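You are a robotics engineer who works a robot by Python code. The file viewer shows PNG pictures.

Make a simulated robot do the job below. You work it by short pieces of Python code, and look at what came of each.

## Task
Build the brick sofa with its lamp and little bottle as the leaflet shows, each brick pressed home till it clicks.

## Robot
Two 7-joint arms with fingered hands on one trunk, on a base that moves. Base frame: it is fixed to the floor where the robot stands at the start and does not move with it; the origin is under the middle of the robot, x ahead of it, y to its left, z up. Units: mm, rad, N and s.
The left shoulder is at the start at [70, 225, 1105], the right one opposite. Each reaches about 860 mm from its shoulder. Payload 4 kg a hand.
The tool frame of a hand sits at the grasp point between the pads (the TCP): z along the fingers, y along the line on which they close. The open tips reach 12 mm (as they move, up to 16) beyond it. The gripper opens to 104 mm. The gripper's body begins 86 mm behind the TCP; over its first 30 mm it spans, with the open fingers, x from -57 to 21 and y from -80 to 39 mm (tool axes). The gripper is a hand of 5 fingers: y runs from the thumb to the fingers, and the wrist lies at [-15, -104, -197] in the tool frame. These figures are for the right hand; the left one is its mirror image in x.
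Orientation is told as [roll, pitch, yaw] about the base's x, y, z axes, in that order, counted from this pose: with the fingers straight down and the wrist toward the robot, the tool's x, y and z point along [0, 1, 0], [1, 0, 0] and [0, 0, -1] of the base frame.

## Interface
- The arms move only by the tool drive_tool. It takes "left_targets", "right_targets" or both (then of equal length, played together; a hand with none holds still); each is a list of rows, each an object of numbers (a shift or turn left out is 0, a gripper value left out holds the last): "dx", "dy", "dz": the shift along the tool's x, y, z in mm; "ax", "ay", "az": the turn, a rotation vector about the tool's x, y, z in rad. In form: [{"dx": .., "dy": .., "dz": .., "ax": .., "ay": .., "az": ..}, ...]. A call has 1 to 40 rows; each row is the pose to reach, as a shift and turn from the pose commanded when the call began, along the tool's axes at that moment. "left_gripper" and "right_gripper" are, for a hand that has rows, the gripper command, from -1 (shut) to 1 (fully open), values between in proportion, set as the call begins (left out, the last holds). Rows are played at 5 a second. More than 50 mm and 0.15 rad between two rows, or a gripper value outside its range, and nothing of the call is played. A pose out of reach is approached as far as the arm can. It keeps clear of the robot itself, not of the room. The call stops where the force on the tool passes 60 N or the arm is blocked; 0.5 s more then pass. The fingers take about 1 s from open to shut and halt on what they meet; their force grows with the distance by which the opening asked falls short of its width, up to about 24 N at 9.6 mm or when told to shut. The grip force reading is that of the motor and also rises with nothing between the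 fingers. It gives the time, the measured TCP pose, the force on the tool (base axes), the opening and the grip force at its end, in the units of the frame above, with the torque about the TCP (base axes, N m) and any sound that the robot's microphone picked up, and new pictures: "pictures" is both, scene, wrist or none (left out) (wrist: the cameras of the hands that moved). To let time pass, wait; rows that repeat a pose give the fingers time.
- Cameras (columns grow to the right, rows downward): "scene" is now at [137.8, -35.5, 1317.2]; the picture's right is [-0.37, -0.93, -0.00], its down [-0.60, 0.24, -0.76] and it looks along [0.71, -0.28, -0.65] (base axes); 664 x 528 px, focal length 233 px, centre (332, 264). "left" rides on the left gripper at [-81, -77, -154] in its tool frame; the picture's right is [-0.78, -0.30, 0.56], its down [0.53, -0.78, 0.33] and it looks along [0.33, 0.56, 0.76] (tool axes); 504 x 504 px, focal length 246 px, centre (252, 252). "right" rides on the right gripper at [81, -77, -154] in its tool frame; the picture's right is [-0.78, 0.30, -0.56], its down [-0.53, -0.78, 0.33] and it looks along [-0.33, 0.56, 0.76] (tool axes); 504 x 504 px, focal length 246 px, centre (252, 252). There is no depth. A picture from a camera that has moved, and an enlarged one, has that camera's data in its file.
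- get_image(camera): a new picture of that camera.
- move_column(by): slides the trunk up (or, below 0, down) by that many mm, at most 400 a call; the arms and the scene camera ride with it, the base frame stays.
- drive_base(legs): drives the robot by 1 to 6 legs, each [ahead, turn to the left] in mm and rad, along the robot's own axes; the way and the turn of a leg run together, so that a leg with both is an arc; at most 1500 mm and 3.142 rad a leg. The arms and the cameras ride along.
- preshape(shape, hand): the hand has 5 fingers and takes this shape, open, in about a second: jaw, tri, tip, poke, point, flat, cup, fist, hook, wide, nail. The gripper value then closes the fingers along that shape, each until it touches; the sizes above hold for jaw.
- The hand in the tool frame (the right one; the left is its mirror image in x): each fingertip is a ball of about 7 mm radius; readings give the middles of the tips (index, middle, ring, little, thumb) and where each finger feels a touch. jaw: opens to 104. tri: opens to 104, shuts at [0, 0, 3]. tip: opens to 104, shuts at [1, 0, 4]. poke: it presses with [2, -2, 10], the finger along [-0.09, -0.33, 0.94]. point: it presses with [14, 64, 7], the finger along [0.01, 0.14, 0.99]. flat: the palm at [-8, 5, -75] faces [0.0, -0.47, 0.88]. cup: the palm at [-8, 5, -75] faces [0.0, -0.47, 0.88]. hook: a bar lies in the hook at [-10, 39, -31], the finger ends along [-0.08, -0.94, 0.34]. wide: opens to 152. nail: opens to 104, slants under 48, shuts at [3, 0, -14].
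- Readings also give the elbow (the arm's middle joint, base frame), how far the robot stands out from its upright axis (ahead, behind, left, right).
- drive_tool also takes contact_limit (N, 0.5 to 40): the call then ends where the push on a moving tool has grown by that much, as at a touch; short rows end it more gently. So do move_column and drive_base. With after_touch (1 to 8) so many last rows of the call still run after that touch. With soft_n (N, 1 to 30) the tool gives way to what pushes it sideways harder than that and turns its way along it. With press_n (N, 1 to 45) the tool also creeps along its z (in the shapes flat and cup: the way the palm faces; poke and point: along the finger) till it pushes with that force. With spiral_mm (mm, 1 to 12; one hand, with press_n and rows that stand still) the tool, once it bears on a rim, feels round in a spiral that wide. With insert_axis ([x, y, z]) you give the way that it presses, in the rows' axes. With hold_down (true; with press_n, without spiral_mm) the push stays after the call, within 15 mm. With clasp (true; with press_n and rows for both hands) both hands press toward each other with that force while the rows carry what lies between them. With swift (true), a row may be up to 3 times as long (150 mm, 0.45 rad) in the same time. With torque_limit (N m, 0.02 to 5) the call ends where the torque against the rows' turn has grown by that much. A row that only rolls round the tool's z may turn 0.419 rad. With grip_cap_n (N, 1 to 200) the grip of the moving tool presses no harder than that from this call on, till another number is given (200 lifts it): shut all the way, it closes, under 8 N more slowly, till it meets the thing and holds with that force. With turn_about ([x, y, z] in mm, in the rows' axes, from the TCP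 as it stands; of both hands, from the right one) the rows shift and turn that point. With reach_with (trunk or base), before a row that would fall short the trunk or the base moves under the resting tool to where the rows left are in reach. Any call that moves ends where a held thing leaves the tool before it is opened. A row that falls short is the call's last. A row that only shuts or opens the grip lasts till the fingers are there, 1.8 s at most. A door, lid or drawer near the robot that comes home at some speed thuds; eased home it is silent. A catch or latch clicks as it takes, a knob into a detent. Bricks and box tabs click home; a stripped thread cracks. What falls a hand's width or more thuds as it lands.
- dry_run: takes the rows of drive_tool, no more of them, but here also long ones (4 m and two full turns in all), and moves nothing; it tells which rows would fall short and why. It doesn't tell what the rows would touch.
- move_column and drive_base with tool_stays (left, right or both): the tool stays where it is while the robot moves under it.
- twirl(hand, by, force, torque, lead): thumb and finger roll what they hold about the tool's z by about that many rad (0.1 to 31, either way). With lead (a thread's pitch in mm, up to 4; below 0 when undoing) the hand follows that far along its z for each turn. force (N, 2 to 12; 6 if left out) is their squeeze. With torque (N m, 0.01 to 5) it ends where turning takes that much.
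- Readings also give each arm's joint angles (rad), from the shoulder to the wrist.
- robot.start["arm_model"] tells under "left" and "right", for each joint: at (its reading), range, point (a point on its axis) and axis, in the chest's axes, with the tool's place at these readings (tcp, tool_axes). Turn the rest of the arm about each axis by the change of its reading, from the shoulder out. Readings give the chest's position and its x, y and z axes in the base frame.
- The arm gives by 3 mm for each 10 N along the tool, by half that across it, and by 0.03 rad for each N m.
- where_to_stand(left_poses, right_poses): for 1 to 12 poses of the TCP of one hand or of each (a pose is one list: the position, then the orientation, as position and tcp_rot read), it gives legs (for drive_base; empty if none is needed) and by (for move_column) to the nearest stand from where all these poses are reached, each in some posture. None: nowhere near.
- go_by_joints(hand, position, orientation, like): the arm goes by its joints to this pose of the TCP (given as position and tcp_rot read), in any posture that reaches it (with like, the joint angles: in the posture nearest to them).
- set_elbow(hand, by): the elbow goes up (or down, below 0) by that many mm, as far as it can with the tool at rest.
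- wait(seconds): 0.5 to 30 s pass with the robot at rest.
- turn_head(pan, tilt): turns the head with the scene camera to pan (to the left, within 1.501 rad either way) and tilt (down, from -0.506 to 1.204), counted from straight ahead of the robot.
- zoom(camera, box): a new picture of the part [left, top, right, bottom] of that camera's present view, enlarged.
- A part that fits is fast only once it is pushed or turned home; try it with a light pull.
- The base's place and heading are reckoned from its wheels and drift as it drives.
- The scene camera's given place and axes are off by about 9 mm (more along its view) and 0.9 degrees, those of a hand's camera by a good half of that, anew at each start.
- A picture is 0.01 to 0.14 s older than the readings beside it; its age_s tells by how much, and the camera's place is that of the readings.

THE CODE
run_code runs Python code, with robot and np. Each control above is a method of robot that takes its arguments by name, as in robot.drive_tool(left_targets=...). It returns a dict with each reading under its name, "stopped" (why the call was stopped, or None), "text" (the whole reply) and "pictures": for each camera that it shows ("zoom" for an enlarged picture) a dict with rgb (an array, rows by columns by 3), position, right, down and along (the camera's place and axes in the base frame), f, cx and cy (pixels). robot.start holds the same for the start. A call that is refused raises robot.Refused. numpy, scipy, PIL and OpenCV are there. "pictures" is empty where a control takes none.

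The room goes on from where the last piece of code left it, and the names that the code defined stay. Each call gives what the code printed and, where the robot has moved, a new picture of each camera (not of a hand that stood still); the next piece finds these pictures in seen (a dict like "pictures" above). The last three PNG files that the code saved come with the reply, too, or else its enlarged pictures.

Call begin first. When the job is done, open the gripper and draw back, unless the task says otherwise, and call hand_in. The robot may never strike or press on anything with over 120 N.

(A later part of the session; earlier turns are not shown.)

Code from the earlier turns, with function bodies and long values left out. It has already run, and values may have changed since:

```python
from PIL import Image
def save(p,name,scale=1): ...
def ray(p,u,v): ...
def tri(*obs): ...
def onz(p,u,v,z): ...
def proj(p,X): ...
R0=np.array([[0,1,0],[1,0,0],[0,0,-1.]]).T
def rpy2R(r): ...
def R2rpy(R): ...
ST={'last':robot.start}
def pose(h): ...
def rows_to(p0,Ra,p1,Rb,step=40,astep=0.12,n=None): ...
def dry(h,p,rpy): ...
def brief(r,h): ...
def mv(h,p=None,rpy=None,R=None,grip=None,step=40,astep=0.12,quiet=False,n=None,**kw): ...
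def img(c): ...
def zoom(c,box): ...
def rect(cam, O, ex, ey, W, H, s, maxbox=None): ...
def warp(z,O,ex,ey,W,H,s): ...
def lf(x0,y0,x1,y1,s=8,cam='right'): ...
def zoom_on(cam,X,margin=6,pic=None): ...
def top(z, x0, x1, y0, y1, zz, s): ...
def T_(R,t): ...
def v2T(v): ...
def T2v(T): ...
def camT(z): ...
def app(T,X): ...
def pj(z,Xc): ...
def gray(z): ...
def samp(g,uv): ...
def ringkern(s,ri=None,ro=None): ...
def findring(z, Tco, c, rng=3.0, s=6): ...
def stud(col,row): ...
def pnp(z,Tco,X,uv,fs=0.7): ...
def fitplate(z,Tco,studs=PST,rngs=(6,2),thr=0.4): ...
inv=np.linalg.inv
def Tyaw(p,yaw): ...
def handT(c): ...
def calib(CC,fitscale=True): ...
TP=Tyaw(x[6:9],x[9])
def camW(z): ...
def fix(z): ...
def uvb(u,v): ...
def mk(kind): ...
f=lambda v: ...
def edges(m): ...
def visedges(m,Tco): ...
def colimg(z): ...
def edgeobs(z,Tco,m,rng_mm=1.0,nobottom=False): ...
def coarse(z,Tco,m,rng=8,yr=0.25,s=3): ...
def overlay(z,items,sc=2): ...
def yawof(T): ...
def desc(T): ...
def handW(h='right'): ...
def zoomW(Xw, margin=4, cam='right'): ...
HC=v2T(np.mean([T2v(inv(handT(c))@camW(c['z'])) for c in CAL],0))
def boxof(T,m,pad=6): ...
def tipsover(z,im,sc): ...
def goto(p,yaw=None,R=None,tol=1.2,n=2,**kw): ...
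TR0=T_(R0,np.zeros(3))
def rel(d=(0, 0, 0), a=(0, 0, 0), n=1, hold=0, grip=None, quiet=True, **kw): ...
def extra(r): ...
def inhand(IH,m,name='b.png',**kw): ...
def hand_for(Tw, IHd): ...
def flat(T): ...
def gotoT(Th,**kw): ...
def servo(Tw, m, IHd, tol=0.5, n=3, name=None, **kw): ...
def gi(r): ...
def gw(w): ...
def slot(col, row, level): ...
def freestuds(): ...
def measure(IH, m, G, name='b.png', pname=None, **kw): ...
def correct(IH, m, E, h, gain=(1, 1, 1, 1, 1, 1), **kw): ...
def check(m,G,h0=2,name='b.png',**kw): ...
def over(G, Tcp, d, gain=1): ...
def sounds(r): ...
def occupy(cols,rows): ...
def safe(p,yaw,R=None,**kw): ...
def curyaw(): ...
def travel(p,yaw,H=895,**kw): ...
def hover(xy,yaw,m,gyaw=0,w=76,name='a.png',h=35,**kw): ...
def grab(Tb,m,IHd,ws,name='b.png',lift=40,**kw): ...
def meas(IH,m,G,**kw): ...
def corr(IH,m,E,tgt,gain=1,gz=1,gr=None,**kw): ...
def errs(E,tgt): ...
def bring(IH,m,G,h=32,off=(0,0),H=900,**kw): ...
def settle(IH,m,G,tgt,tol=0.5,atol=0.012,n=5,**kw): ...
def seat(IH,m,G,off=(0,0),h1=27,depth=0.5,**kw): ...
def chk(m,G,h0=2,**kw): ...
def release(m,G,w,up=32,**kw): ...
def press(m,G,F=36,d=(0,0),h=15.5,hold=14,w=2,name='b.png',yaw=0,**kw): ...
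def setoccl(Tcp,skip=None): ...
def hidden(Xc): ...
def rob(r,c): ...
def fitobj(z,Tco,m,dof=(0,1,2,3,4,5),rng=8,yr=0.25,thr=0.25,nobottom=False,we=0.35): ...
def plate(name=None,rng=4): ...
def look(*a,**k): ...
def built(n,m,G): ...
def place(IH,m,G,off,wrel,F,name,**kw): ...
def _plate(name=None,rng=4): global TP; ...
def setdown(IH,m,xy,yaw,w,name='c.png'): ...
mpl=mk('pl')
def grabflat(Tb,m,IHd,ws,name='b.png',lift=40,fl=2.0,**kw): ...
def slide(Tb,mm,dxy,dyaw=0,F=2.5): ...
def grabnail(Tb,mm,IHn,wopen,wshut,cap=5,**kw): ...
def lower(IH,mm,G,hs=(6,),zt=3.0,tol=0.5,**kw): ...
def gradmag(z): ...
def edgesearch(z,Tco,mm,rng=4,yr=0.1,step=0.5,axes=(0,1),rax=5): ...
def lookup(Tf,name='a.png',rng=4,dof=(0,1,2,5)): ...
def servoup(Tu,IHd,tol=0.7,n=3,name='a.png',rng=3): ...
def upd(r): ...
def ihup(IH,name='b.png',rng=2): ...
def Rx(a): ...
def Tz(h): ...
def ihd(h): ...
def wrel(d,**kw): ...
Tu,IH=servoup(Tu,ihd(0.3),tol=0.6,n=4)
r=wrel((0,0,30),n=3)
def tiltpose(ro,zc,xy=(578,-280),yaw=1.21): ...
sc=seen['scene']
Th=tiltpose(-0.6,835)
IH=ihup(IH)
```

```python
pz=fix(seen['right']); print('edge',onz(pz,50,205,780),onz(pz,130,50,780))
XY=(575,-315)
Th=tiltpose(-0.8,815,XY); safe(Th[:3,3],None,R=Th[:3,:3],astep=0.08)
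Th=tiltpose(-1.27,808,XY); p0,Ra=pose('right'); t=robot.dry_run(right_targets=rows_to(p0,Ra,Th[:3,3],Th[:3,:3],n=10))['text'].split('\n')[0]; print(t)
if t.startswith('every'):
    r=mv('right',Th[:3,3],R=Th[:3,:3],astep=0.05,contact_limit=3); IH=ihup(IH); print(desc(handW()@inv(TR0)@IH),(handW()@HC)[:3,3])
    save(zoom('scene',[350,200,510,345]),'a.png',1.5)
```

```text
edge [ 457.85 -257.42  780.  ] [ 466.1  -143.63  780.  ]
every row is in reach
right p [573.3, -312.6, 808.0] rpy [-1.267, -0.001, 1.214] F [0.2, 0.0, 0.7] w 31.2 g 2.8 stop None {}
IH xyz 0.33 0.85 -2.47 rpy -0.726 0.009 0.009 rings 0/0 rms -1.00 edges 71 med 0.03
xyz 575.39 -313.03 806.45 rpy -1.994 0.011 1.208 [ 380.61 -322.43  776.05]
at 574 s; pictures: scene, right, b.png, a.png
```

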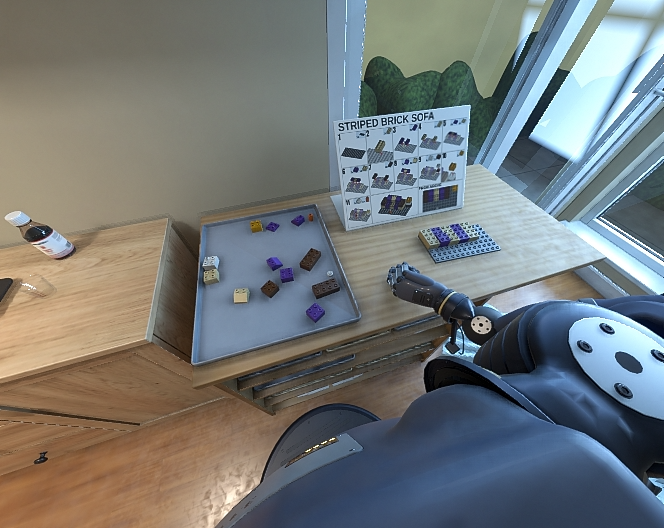

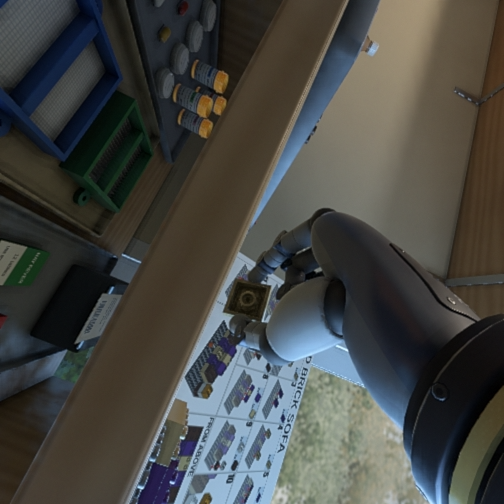

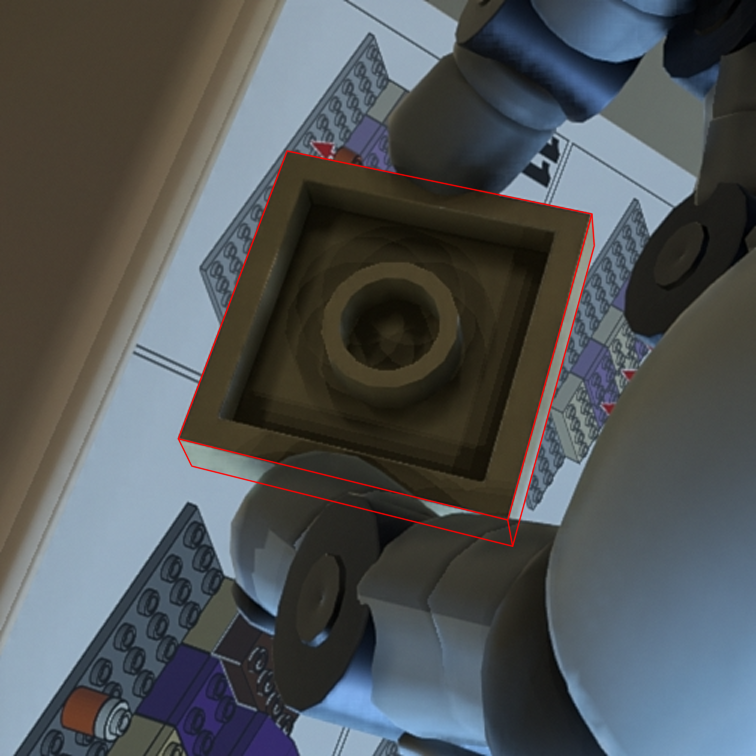

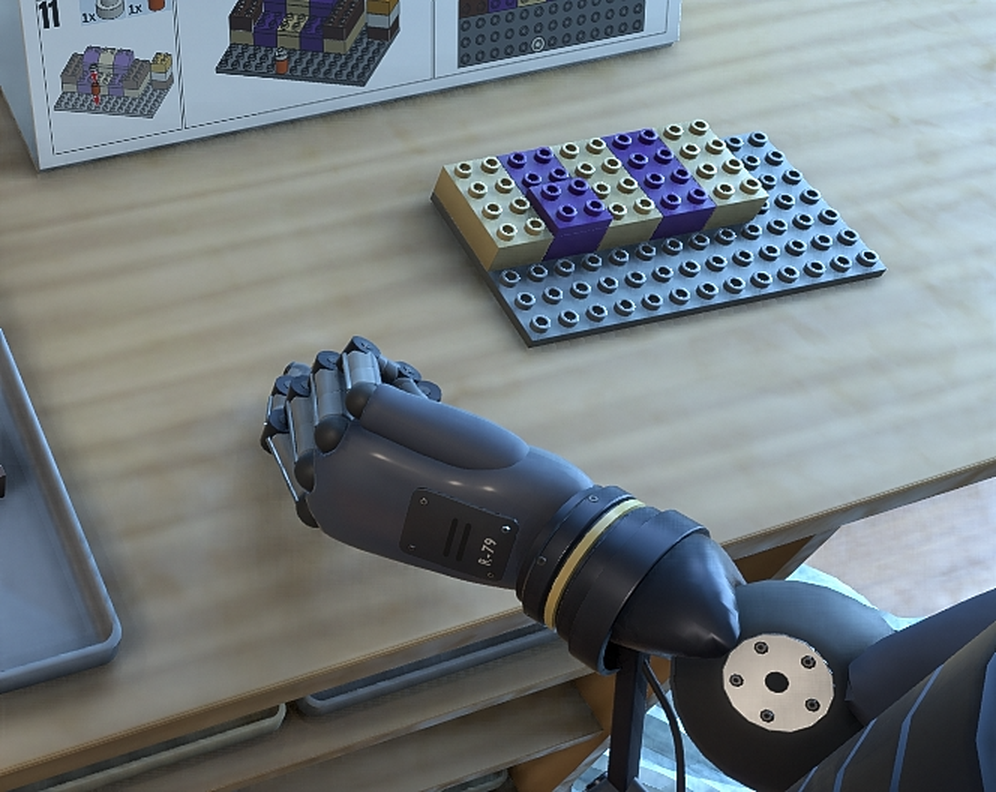

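```python
r=wrel((0,0,-13),n=13,contact_limit=1.5); gi(r)
IH=ihup(IH,'a.png'); print(desc(handW()@inv(TR0)@IH))
r=rel(grip=gw(46),hold=5); gi(r); sounds(r)
r=wrel((0,0,14),n=3); sounds(r)
Th=tiltpose(-0.7,825,XY); safe(Th[:3,3],None,R=Th[:3,:3],astep=0.08)
Th=tiltpose(0,845,XY); safe(Th[:3,3],None,R=Th[:3,:3],astep=0.08)
save(zoom('right',[130,240,280,390]),'b.png',1.5)
```

```text
right p [571.6, -312.2, 795.3] rpy [-1.267, 0.001, 1.214] F [0.1, 0.0, 0.3] w 31.3 g 3.1 stop stopped in row 13 (right hand): the force on the tool changed by as much as was asked; the commanded pose now lies on the row's line, as far along as the tool got {}
w 31.3 g 3.1 F [0.1, 0.0, 0.3] tips [[-0.1, 21.3, 2.6], [-8.6, -3.8, -53.3], [-0.7, -21.4, 3.7]] touch [[0.3, 16.0, 2.7], None, None, None, [-0.3, -16.0, 2.3]] stopped in row 13 (right hand): the force on the tool changed by as much as was asked; the commanded pose now lies on the row's line, as far along as the tool got
IH xyz 3.70 -0.29 -3.87 rpy -0.546 -0.072 0.046 rings 0/0 rms -1.00 edges 20 med 0.03
xyz 576.43 -310.05 794.41 rpy -1.811 0.023 1.296
w 46.3 g 0.1 F [0.6, 0.7, -0.6] tips [[0.0, 31.0, 3.9], [-8.8, -4.1, -46.9], [-0.6, -30.6, 3.3]] touch None None
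at 585 s; pictures: scene, right, a.png, b.png
```

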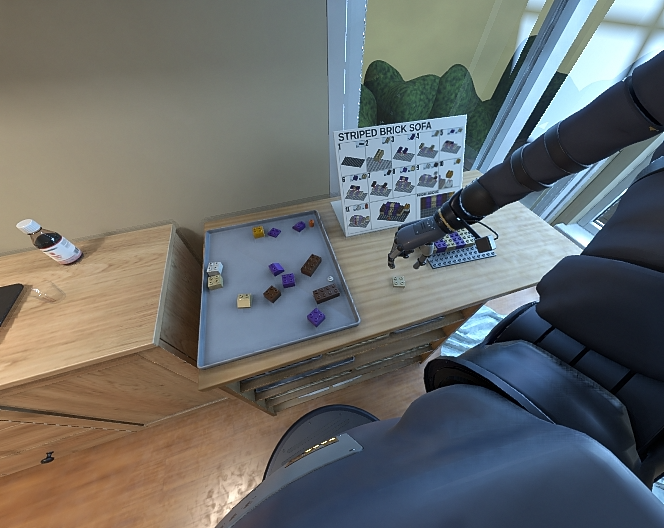

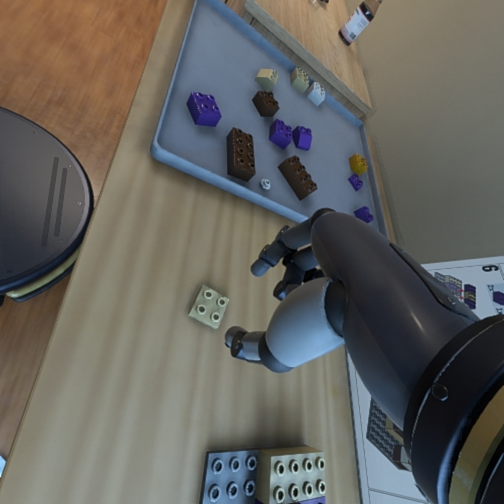

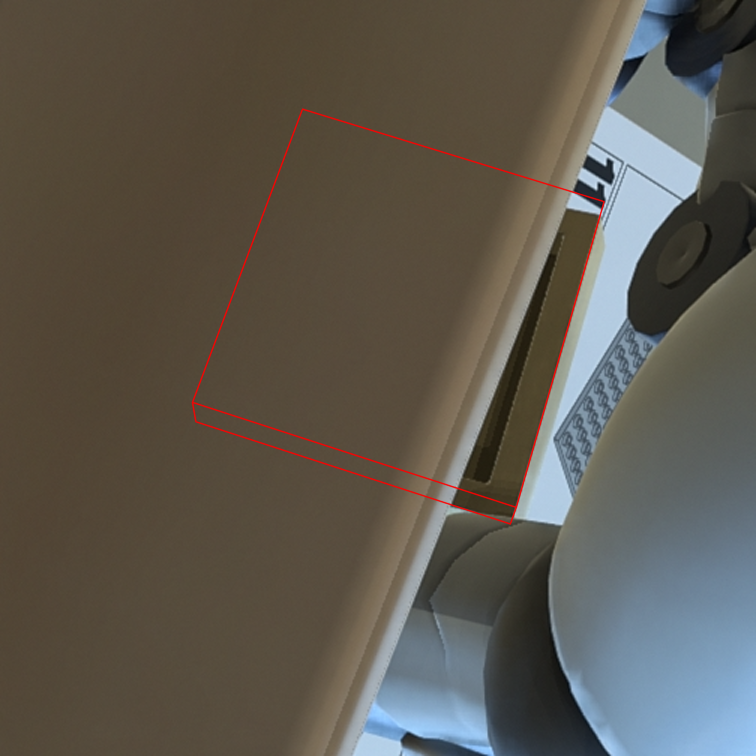

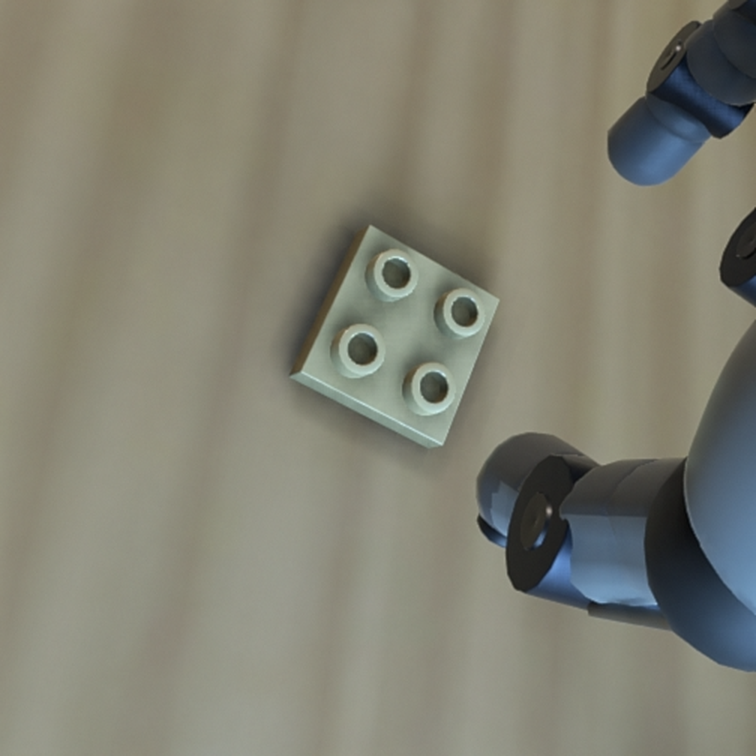

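```python
L=ST['last']; print(L['right_joint angles'],L['right_elbow'],L['chest position'])
p=onz(fix(seen['right']),210,305,790.6); print(p)
Tb=flat(look(Tyaw(p,1.2),mpl,name=None,rng=8,yr=0.4)[0])
r=upd(robot.preshape(shape='nail',hand='right'))
IH=grabnail(Tb,mpl,Tyaw([0,2.0,17.5],0),40,22)
L=ST['last']; print(L['right_joint angles'],L['right_elbow'],L['chest position'])
```

```text
[-0.344, 2.32, -0.545, 2.075, 0.37, 0.524, 0.915] [394.2, -439.7, 1315.0] [161.8, 0.4, 1116.3]
[ 567.72 -312.76  790.6 ]
look xyz 569.63 -312.29 791.11 rpy -0.006 -0.010 1.215 rings 4/4 rms 0.04 edges 98 med 0.04
look xyz 569.48 -312.41 790.37 rpy -0.008 -0.004 1.210 rings 4/4 rms 0.05 edges 84 med 0.06
  off [ 0.24 -0.66 -1.29] -0.006
look xyz 569.09 -312.02 789.47 rpy -0.007 -0.004 1.209 rings 4/4 rms 0.05 edges 82 med 0.07
  off [ 0.13 -0.58 -0.06] 0.004
look xyz 569.61 -312.43 790.36 rpy -0.008 -0.006 1.212 rings 4/4 rms 0.07 edges 94 med 0.06
  off [ 1.25 -1.34  0.16] 0.006
look xyz 569.32 -310.96 791.07 rpy -0.008 -0.008 1.211 rings 4/4 rms 0.06 edges 89 med 0.06
  off [ 0.21 -0.26  0.25] -0.004
w 41.1 g 0.1 F [0.0, -0.4, 3.0] tips [[1.9, 27.6, -13.3], [-8.8, -4.1, -46.9], [1.5, -28.3, -14.8]] touch [[4.7, 24.0, -6.6], None, None, None, None] None
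w 27.4 g 4.7 F [0.1, 0.0, 3.4] tips [[3.0, 19.5, -14.3], [-8.7, -3.7, -55.3], [2.2, -21.9, -15.2]] touch [[1.8, 15.0, -10.5], None, None, None, [0.0, -15.7, -10.4]] None
inhand xyz -0.53 1.88 17.91 rpy -0.010 -0.000 0.002 rings 4/4 rms 0.05 edges 73 med 0.06
w 27.1 g 5.2 F [0.1, 0.5, -0.4] tips [[3.0, 19.5, -14.3], [-8.8, -2.3, -57.0], [2.2, -21.9, -15.2]] touch [[1.1, 15.0, -11.0], None, None, None, [0.3, -16.0, -11.0]] None
inhand xyz -0.39 2.45 17.09 rpy -0.065 0.007 0.005 rings 4/4 rms 0.04 edges 77 med 0.07
[-0.552, 2.142, -0.412, 2.012, 0.325, 0.394, 0.852] [413.9, -473.9, 1252.9] [160.0, 1.6, 1115.2]
at 598 s; pictures: scene, right, a.png, b.png
```

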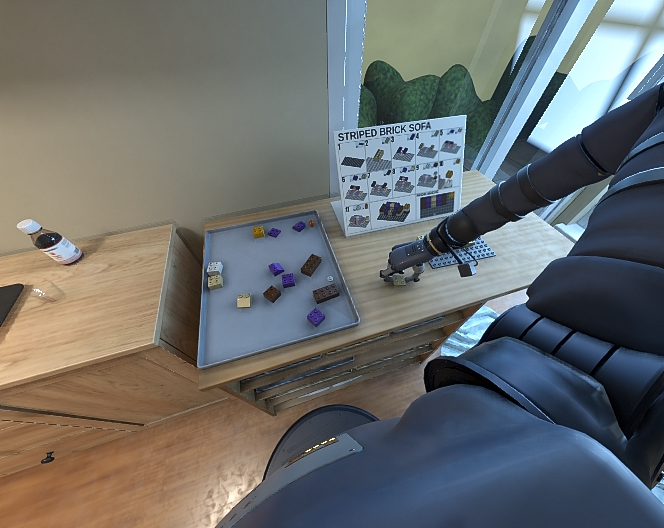

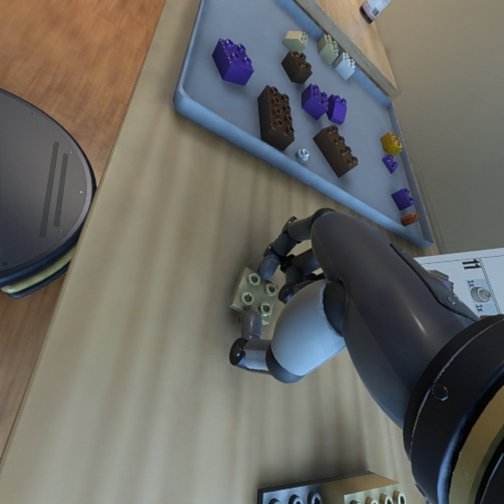

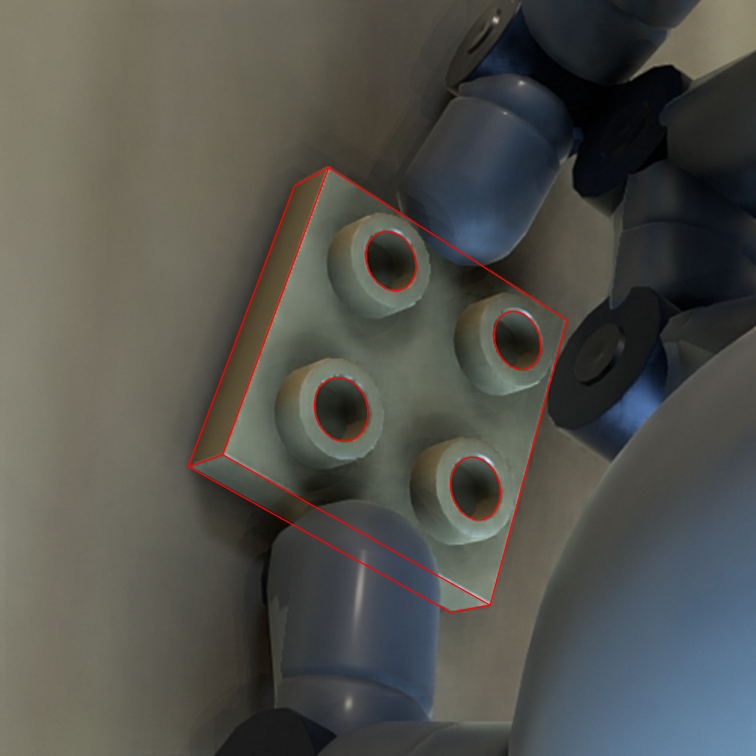

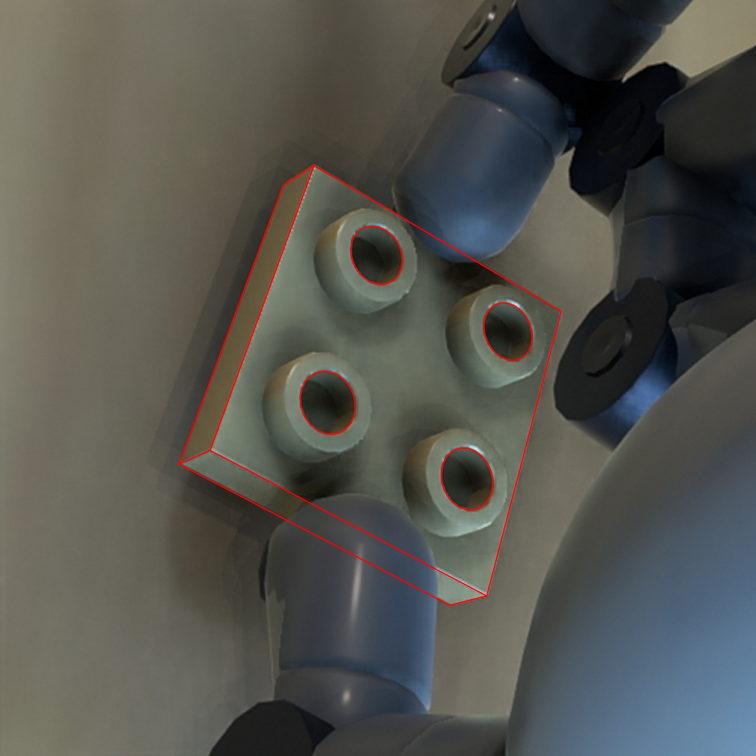

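```python
r=rel((0,0,60),n=6); gi(r)
r=upd(robot.set_elbow(hand='right',by=-220)); print(r['right_joint angles'],r['right_elbow'],r['right_position'],r['stopped'])
IH=inhand(IH,mpl,'a.png',rng=3)
safe(np.array([620,-400,880.]),0.6); L=ST['last']; print(L['right_joint angles'],L['right_elbow'])
G=slot(5.5,3.5,25.6)
IH=bring(IH,mpl,G,h=20,off=(0,-1.5),H=880); gi(ST['last']);L=ST['last']; print(L['right_joint angles'],L['right_elbow'])
IH,E,ok=settle(IH,mpl,G,[0,-1,10],tol=0.7)
```

```text
w 27.1 g 4.9 F [0.2, -0.1, 0.0] tips [[3.0, 19.5, -14.3], [-8.8, -2.3, -57.0], [2.2, -21.9, -15.2]] touch [[1.4, 15.3, -11.0], None, None, None, [0.2, -15.4, -10.5]] None
[0.974, 1.768, -1.306, 2.086, -1.056, 0.803, 2.115] [284.8, -541.0, 1141.9] [571.7, -312.1, 841.8] None
inhand xyz -0.55 3.30 16.17 rpy -0.115 -0.009 -0.030 rings 4/4 rms 0.05 edges 79 med 0.04
[1.004, 1.88, -1.265, 1.984, -1.211, 0.691, 2.655] [251.8, -537.4, 1163.6]
err(bottom) xyz -1.10 -1.26 30.32 rpy -0.195 -0.032 0.028 | IH xyz -0.96 3.36 15.19 rpy -0.196 -0.030 -0.002 | rings 4/4 rms 0.05 edges 70 med 0.08 | plate 29 0.06
w 25.9 g 5.9 F [1.0, -0.8, 1.0] tips [[3.0, 19.5, -14.3], [-8.8, -2.3, -57.0], [2.6, -21.9, -14.2]] touch [[-0.3, 15.2, -8.8], None, None, None, [-1.6, -17.0, -8.1]] None
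[0.351, 1.916, -1.068, 1.709, -0.745, 0.272, 2.777] [290.5, -525.8, 1211.0]
err(bottom) xyz 0.66 -2.05 18.92 rpy -0.043 0.006 0.006 | IH xyz -1.19 3.41 15.14 rpy -0.229 -0.024 -0.005 | rings 4/4 rms 0.03 edges 76 med 0.10 | plate 35 0.09
err(bottom) xyz 0.09 -3.22 12.64 rpy -0.025 -0.018 0.042 | IH xyz -1.44 2.90 15.07 rpy -0.251 -0.032 0.041 | rings 4/4 rms 0.04 edges 81 med 0.10 | plate 33 0.07
err(bottom) xyz -0.97 -1.25 9.98 rpy -0.008 0.013 -0.021 | IH xyz -1.11 3.36 15.14 rpy -0.249 -0.023 0.010 | rings 4/4 rms 0.04 edges 75 med 0.09 | plate 30 0.08
err(bottom) xyz -0.79 -0.64 10.12 rpy -0.000 0.004 -0.007 | IH xyz -1.04 3.37 15.07 rpy -0.248 -0.022 0.006 | rings 4/4 rms 0.04 edges 74 med 0.08 | plate 30 0.09
at 613 s; pictures: scene, right, a.png, b.png
```

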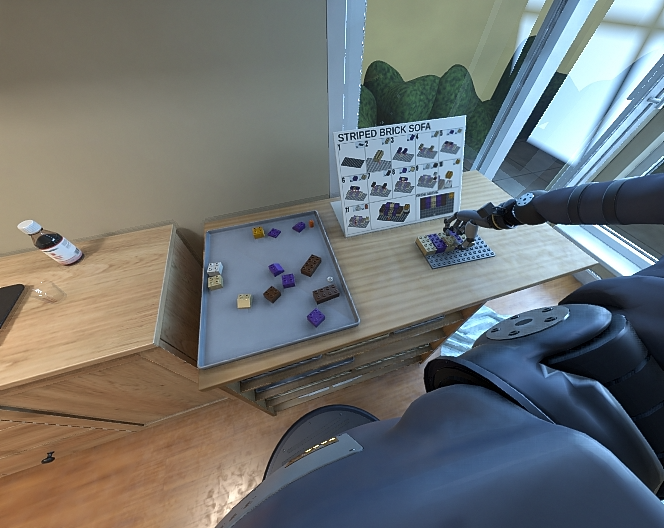

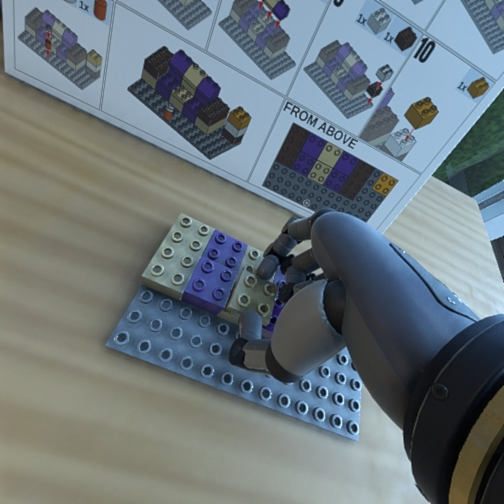

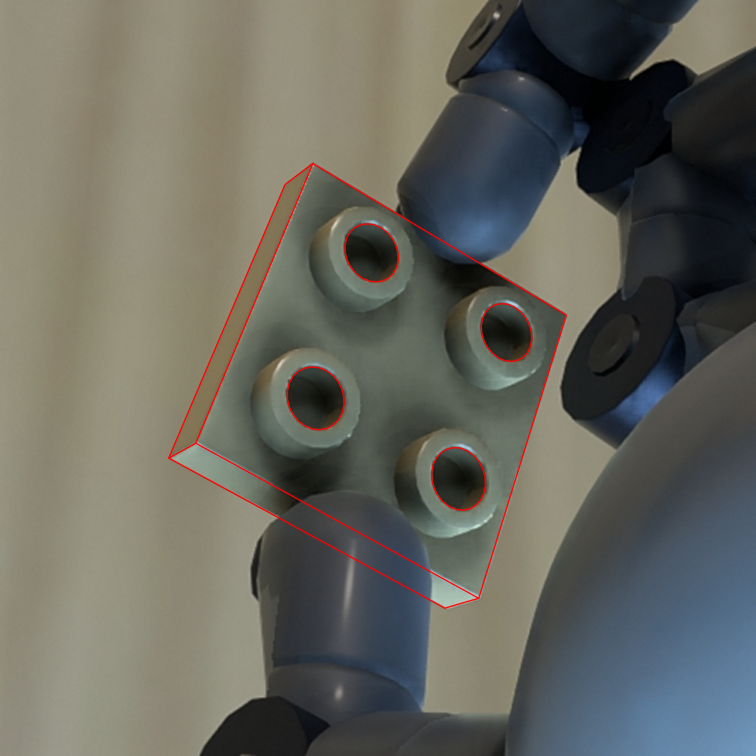

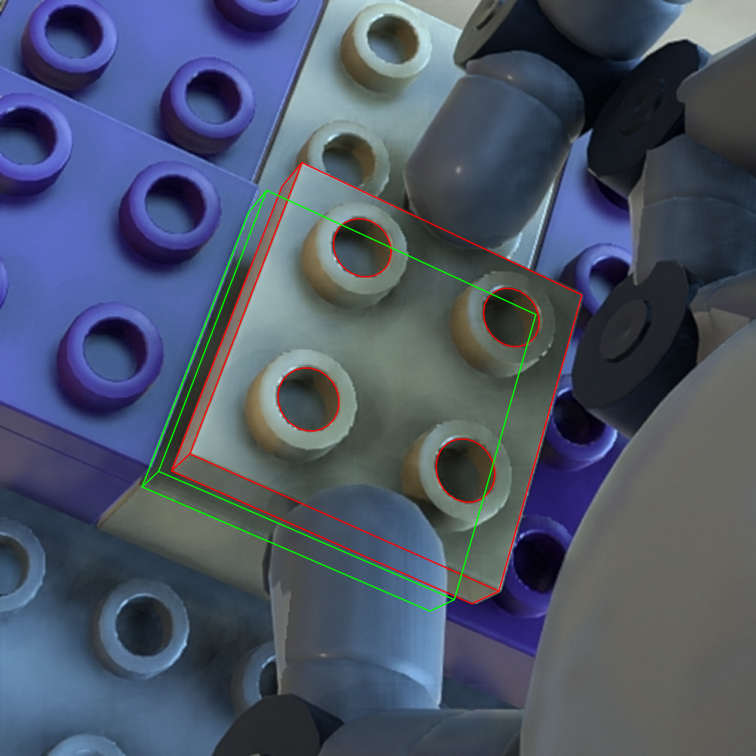

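```python
IH,E,ok=settle(IH,mpl,G,[0,-0.5,7.5],tol=0.5,atol=0.025)
IH,E=lower(IH,mpl,G,hs=(5.5,))
```

```text
err(bottom) xyz -0.95 -0.56 10.27 rpy -0.002 0.004 -0.008 | IH xyz -1.11 3.44 15.22 rpy -0.250 -0.022 0.005 | rings 4/4 rms 0.04 edges 77 med 0.09 | plate 30 0.06
err(bottom) xyz 0.07 -0.86 8.01 rpy -0.005 0.007 -0.008 | IH xyz -1.13 3.47 15.24 rpy -0.252 -0.020 0.004 | rings 4/4 rms 0.05 edges 78 med 0.10 | plate 30 0.07
err(bottom) xyz -0.15 0.42 8.28 rpy 0.001 -0.005 0.001 | IH xyz -1.10 3.44 15.17 rpy -0.254 -0.020 0.005 | rings 4/4 rms 0.04 edges 77 med 0.07 | plate 30 0.07
err(bottom) xyz -0.28 -0.66 9.14 rpy -0.000 -0.006 0.001 | IH xyz -1.10 3.45 15.19 rpy -0.254 -0.022 0.005 | rings 4/4 rms 0.05 edges 79 med 0.09 | plate 30 0.08
err(bottom) xyz -0.34 -0.61 9.15 rpy 0.000 -0.005 0.001 | IH xyz -1.11 3.46 15.20 rpy -0.254 -0.021 0.005 | rings 4/4 rms 0.04 edges 77 med 0.09 | plate 30 0.09
err(bottom) xyz -1.11 0.63 5.98 rpy -0.004 0.003 -0.000 | IH xyz -1.12 3.49 15.24 rpy -0.260 -0.021 0.004 | rings 4/4 rms 0.05 edges 73 med 0.08 | plate 30 0.08
err(bottom) xyz -1.03 0.56 5.45 rpy -0.002 0.004 0.000 | IH xyz -1.12 3.51 15.22 rpy -0.259 -0.019 0.004 | rings 4/4 rms 0.04 edges 76 med 0.07 | plate 30 0.09
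err(bottom) xyz -0.05 0.36 5.37 rpy 0.003 0.005 0.001 | IH xyz -1.18 3.55 15.34 rpy -0.253 -0.019 0.005 | rings 4/4 rms 0.04 edges 72 med 0.11 | plate 30 0.09
err(bottom) xyz 1.15 -0.76 4.67 rpy 0.005 0.003 -0.004 | IH xyz -0.93 3.53 15.30 rpy -0.250 -0.014 -0.002 | rings 4/4 rms 0.04 edges 74 med 0.08 | plate 30 0.09
w 26.2 g 4.2 F [0.8, 0.1, 0.7] tips [[3.0, 19.5, -14.3], [-8.8, -2.3, -57.0], [2.1, -22.7, -14.7]] touch [[-0.3, 13.6, -8.1], None, None, None, [-1.4, -17.3, -7.8]] None
at 622 s; pictures: scene, right, b.png
```

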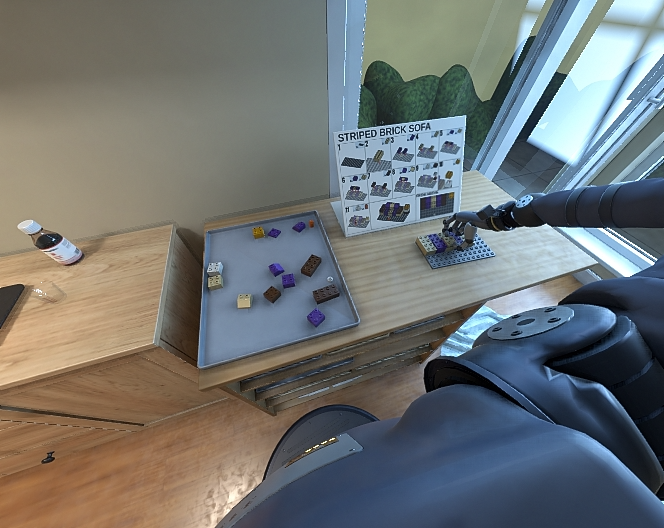

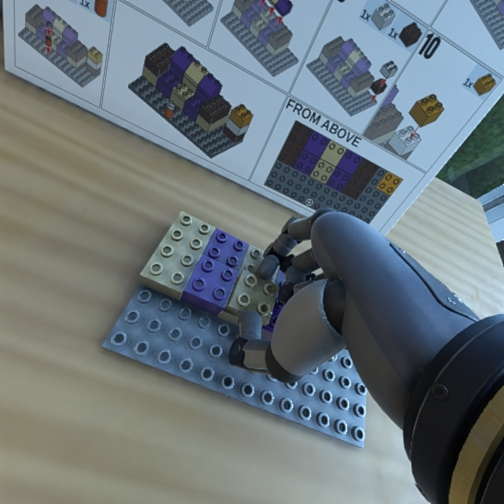

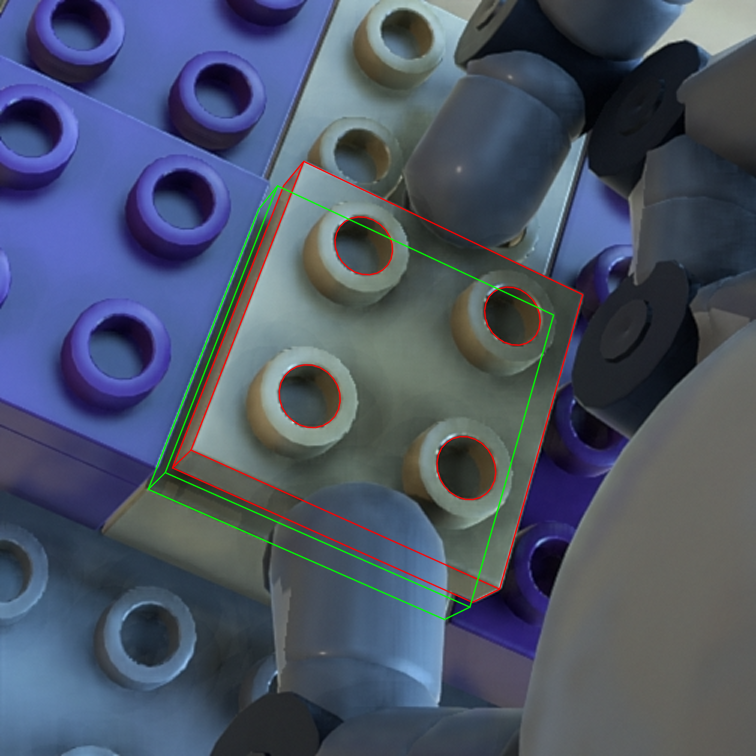

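```python
def nudge(IH,mm,G,n=6,tol=0.45,zt=3.2,zok=3.9,**kw):
    for i in range(n):
        IH,E,Tcp=meas(IH,mm,G,**kw); e=errs(E,[0,0,zt])
        if e[0]<tol and E[2,3]<zok: break
        if i==n-1: break
        r=corr(IH,mm,E,[0,0,zt if e[0]<0.7 else max(E[2,3],4.4)],gain=0.6,gr=0.3,n=2,contact_limit=4); print(r['right_contact_force'])
    return IH,E
IH,E=nudge(IH,mpl,G)
```

```text
err(bottom) xyz 1.08 -0.82 4.62 rpy 0.005 0.003 -0.004 | IH xyz -0.89 3.50 15.25 rpy -0.249 -0.014 -0.002 | rings 4/4 rms 0.04 edges 73 med 0.07 | plate 30 0.07
[-0.4, 1.2, 0.1]
err(bottom) xyz 0.23 0.04 5.35 rpy -0.006 0.003 -0.003 | IH xyz -0.89 3.55 15.14 rpy -0.260 -0.014 -0.001 | rings 4/4 rms 0.04 edges 74 med 0.07 | plate 30 0.07
[0.6, 0.1, 0.4]
err(bottom) xyz -0.37 0.40 4.21 rpy 0.005 0.001 -0.002 | IH xyz -0.98 3.57 15.34 rpy -0.249 -0.016 -0.001 | rings 4/4 rms 0.05 edges 77 med 0.07 | plate 30 0.07
at 625 s; pictures: scene, b.png
```

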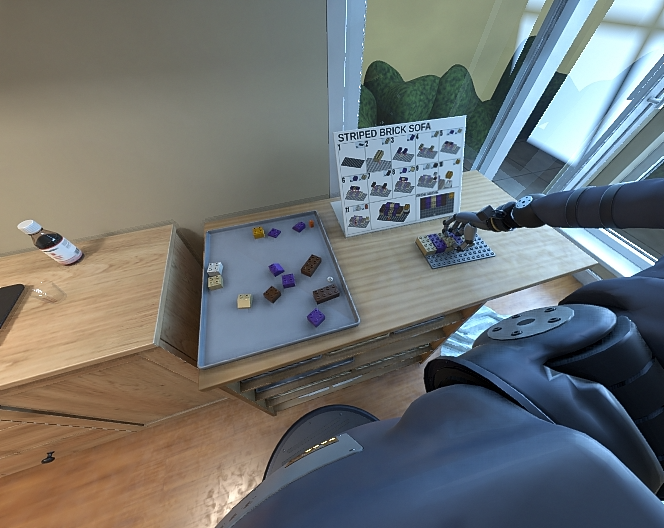

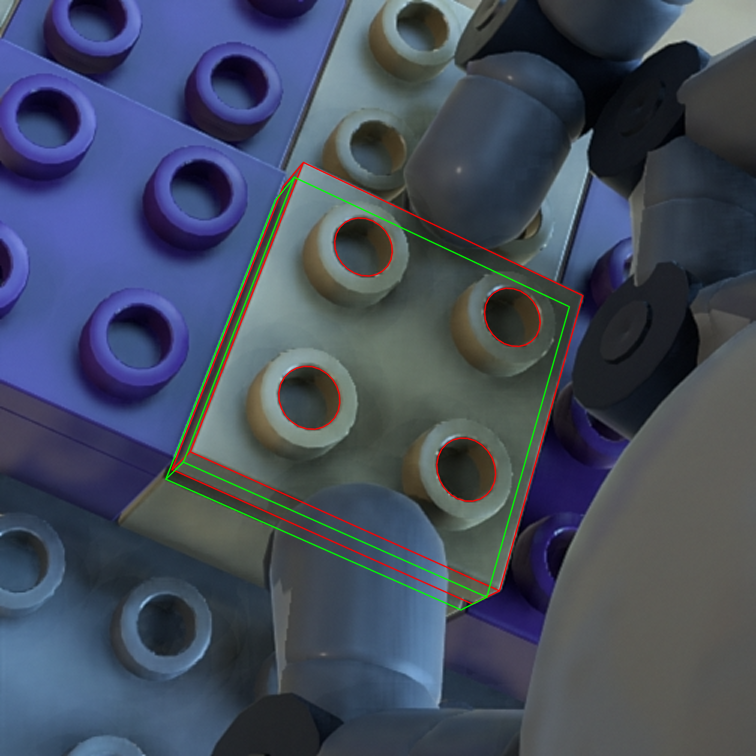

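```python
r=wrel((0,0,-0.7)); r=rel(grip=gw(36),hold=3); r=wrel((0,0,45),n=4)
E,Tcp=chk(mpl,G,4,name='a.png')
safe(np.array([560,-520,990.]),-0.1)
r=upd(robot.preshape(shape='tri',hand='right'))
r=upd(robot.go_by_joints(hand='right',position=[560,-520,990],orientation=[0,0,-0.1],like=[1.0,2.0,-1.0,1.9,1.7,-0.9,0.0])); print(r['stopped'],r['right_joint angles'],r['right_elbow'],r['right_position'])
```

```text
check xyz -0.30 0.49 4.42 rpy 0.026 -0.018 -0.000 | rings 3/4 rms 0.04 edges 77 med 0.04 | plate 30 0.06
None [1.054, 2.248, -1.134, 2.021, 1.792, -0.812, 0.117] [147.7, -499.3, 1218.0] [560.7, -520.9, 990.6]
at 637 s; pictures: scene, right, a.png
```

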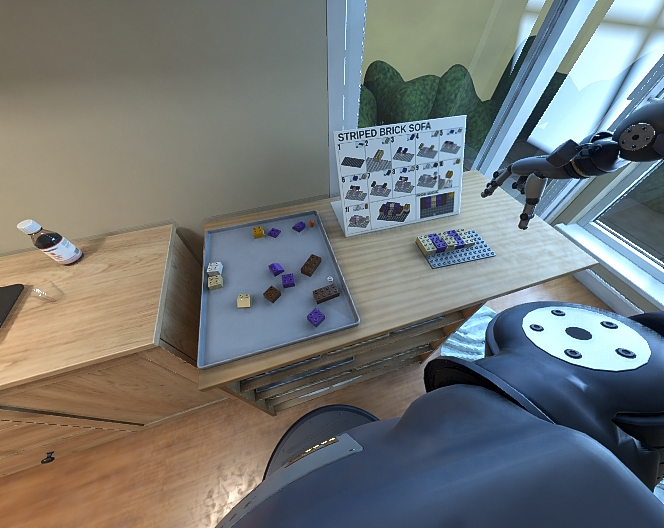

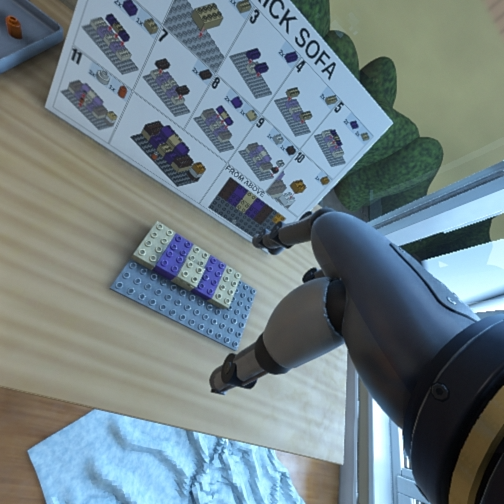

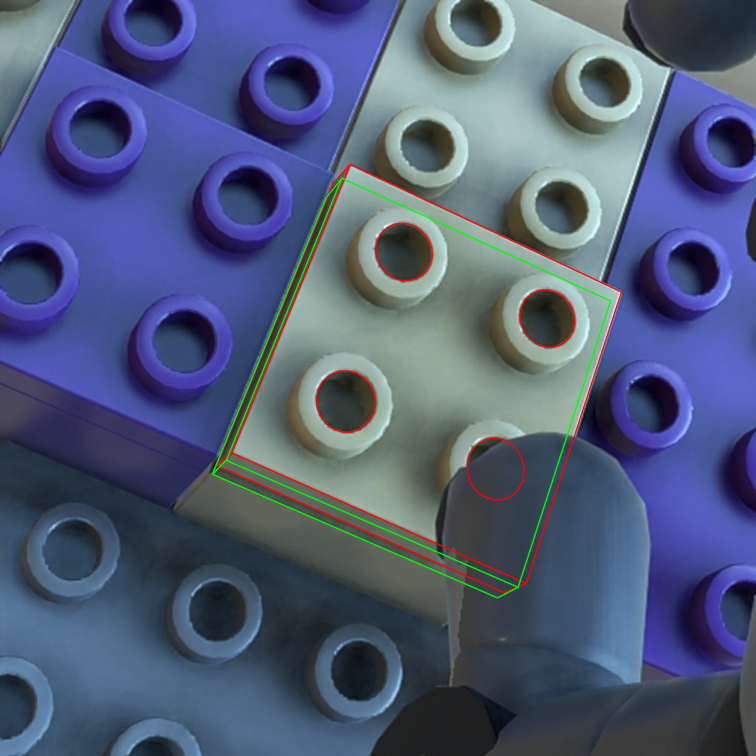

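```python
def above(G,h=50,**kw):
    Th=TP@G@Tz(h)@TR0; return safe(Th[:3,3],None,R=Th[:3,:3],**kw)
above(G,50,grip=gw(2),grip_cap_n=200)
if press(mpl,G,F=24): built('tanpl',mpl,G)
Tb=hover((864,-24),0.75,mpl,w=50,h=45,rng=10,yr=0.3)
z=zoomW(np.array([[a,b,795] for a in (780,930) for b in (-170,60)]),5)
Image.fromarray(top(fix(z),770,950,-180,70,795,4)).save('c.png')
```

```text
w 0.2 g 23.6 F [4.9, -2.7, 24.5] tips [[8.4, 1.3, 2.6], [-10.3, -5.8, -2.5], [0.1, 7.7, -2.4]] touch [[6.5, 3.3, 6.1], None, None, None, None] None
SOUND ['heard: click']
check xyz -0.29 0.42 0.98 rpy -0.006 -0.003 -0.000 | rings 4/4 rms 0.04 edges 68 med 0.03 | plate 32 0.06
CLICK xyz 621.53 -536.45 790.21 rpy 0.000 0.000 -0.102
look xyz 873.72 -21.55 795.53 rpy -0.005 -0.008 0.807 rings 4/4 rms 0.03 edges 85 med 0.07
at 663 s; pictures: scene, right, b.png, a.png, c.png
```

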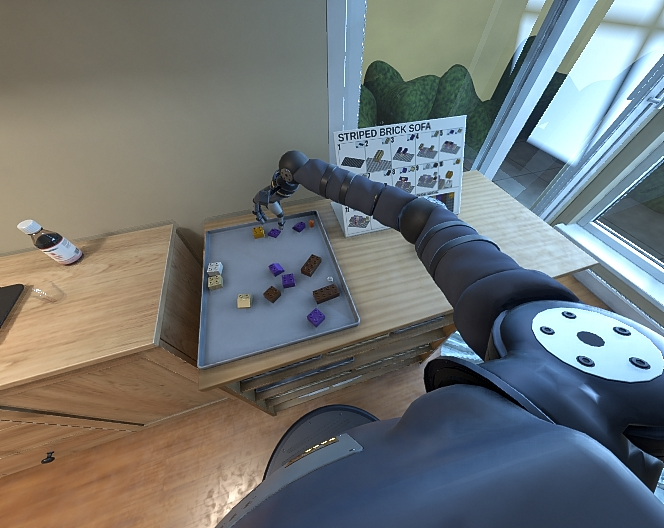

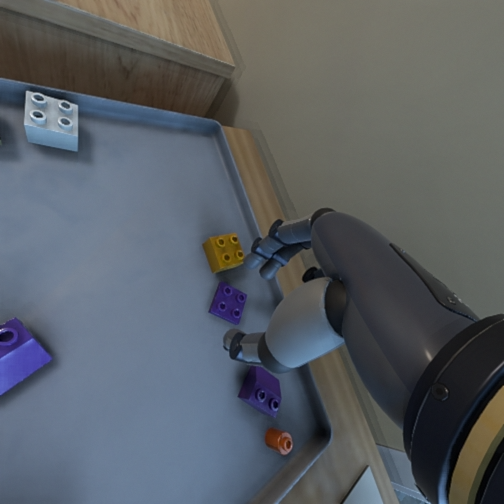

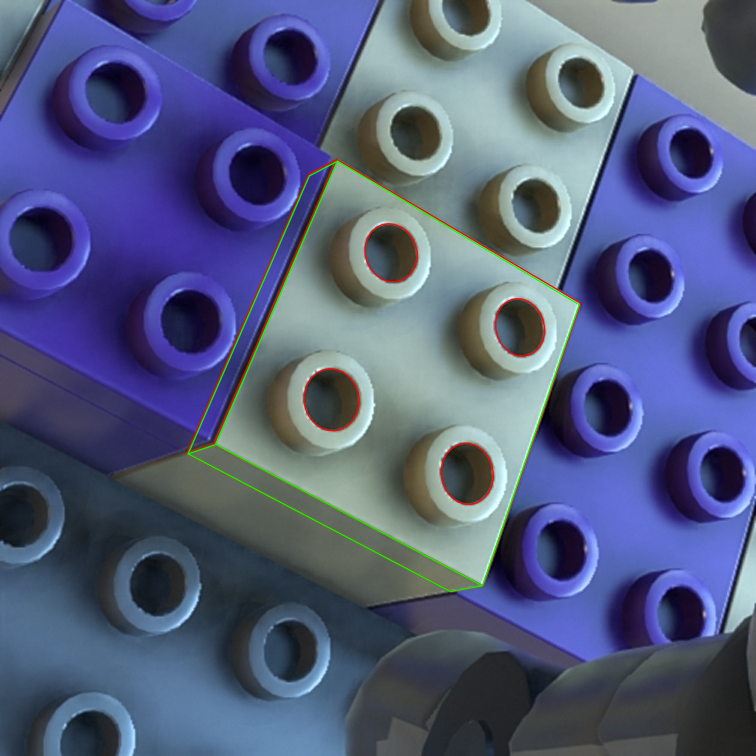

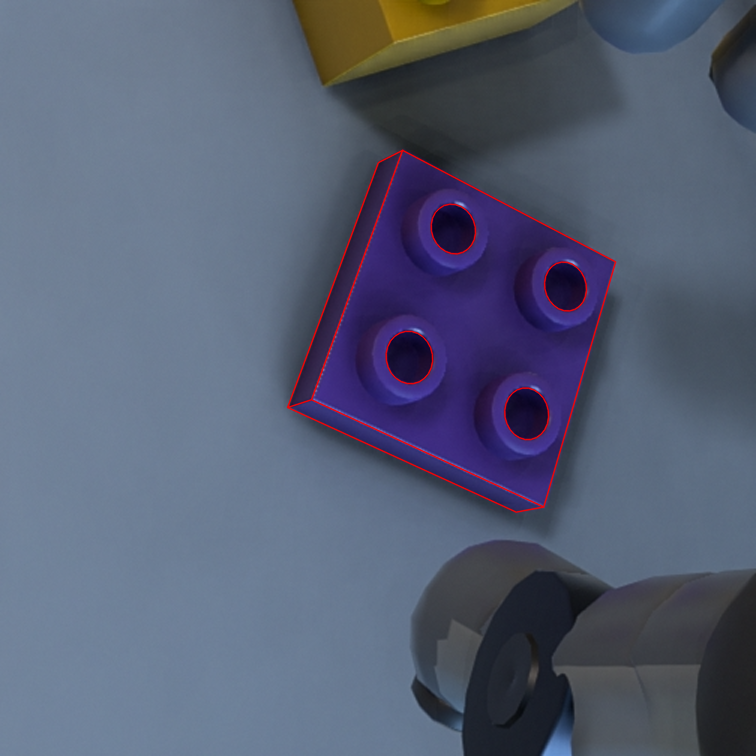

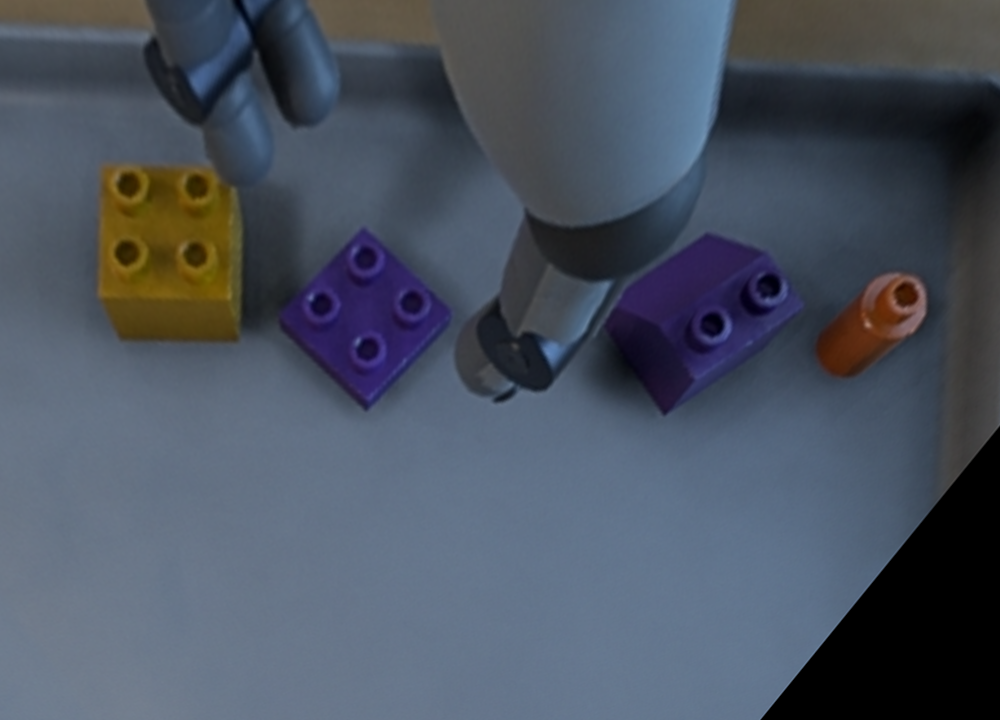

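```python
def slide(Tb,mm,dxy,dyaw=0,F=2.5):
    r=rel(grip=gw(2),hold=4)
    gotoT(Tb@Tyaw([0,0,16],0)@TR0,n=3,tol=1.0)
    r=rel(hold=6,press_n=F); gi(r)
    d=(handW()[:3,:3]@R0.T).T@np.r_[dxy,0]; d[2]=0
    n=int(min(38,max(3,np.linalg.norm(d)/4,abs(dyaw)/0.04)))
    r=rel(d,(0,0,dyaw),n=n,press_n=F); gi(r); sounds(r)
    r=rel((0,0,35),n=5); r=rel(grip=gw(50),hold=3)
    T=Tyaw(Tb[:3,3]+np.r_[dxy,0],yawof(Tb)+dyaw-0.3)
    return flat(look(T,mm,name='b.png',rng=14,yr=0.78)[0])
Tb=slide(Tb,mpl,np.array([-70,5.]))
```

```text
w 0.1 g 23.9 F [-0.8, -0.1, -0.1] tips [[9.5, 1.7, 3.3], [-10.3, 2.2, 2.1], [0.2, 0.5, 0.1]] touch None None
w 0.1 g 16.6 F [1.0, -0.1, 2.6] tips [[8.1, -0.6, 2.8], [-9.3, 3.3, 3.0], [-1.2, -0.2, 1.1]] touch None None
look xyz 812.48 -21.91 794.57 rpy -0.008 -0.004 1.264 rings 4/4 rms 0.04 edges 82 med 0.10
at 677 s; pictures: scene, right, b.png
```

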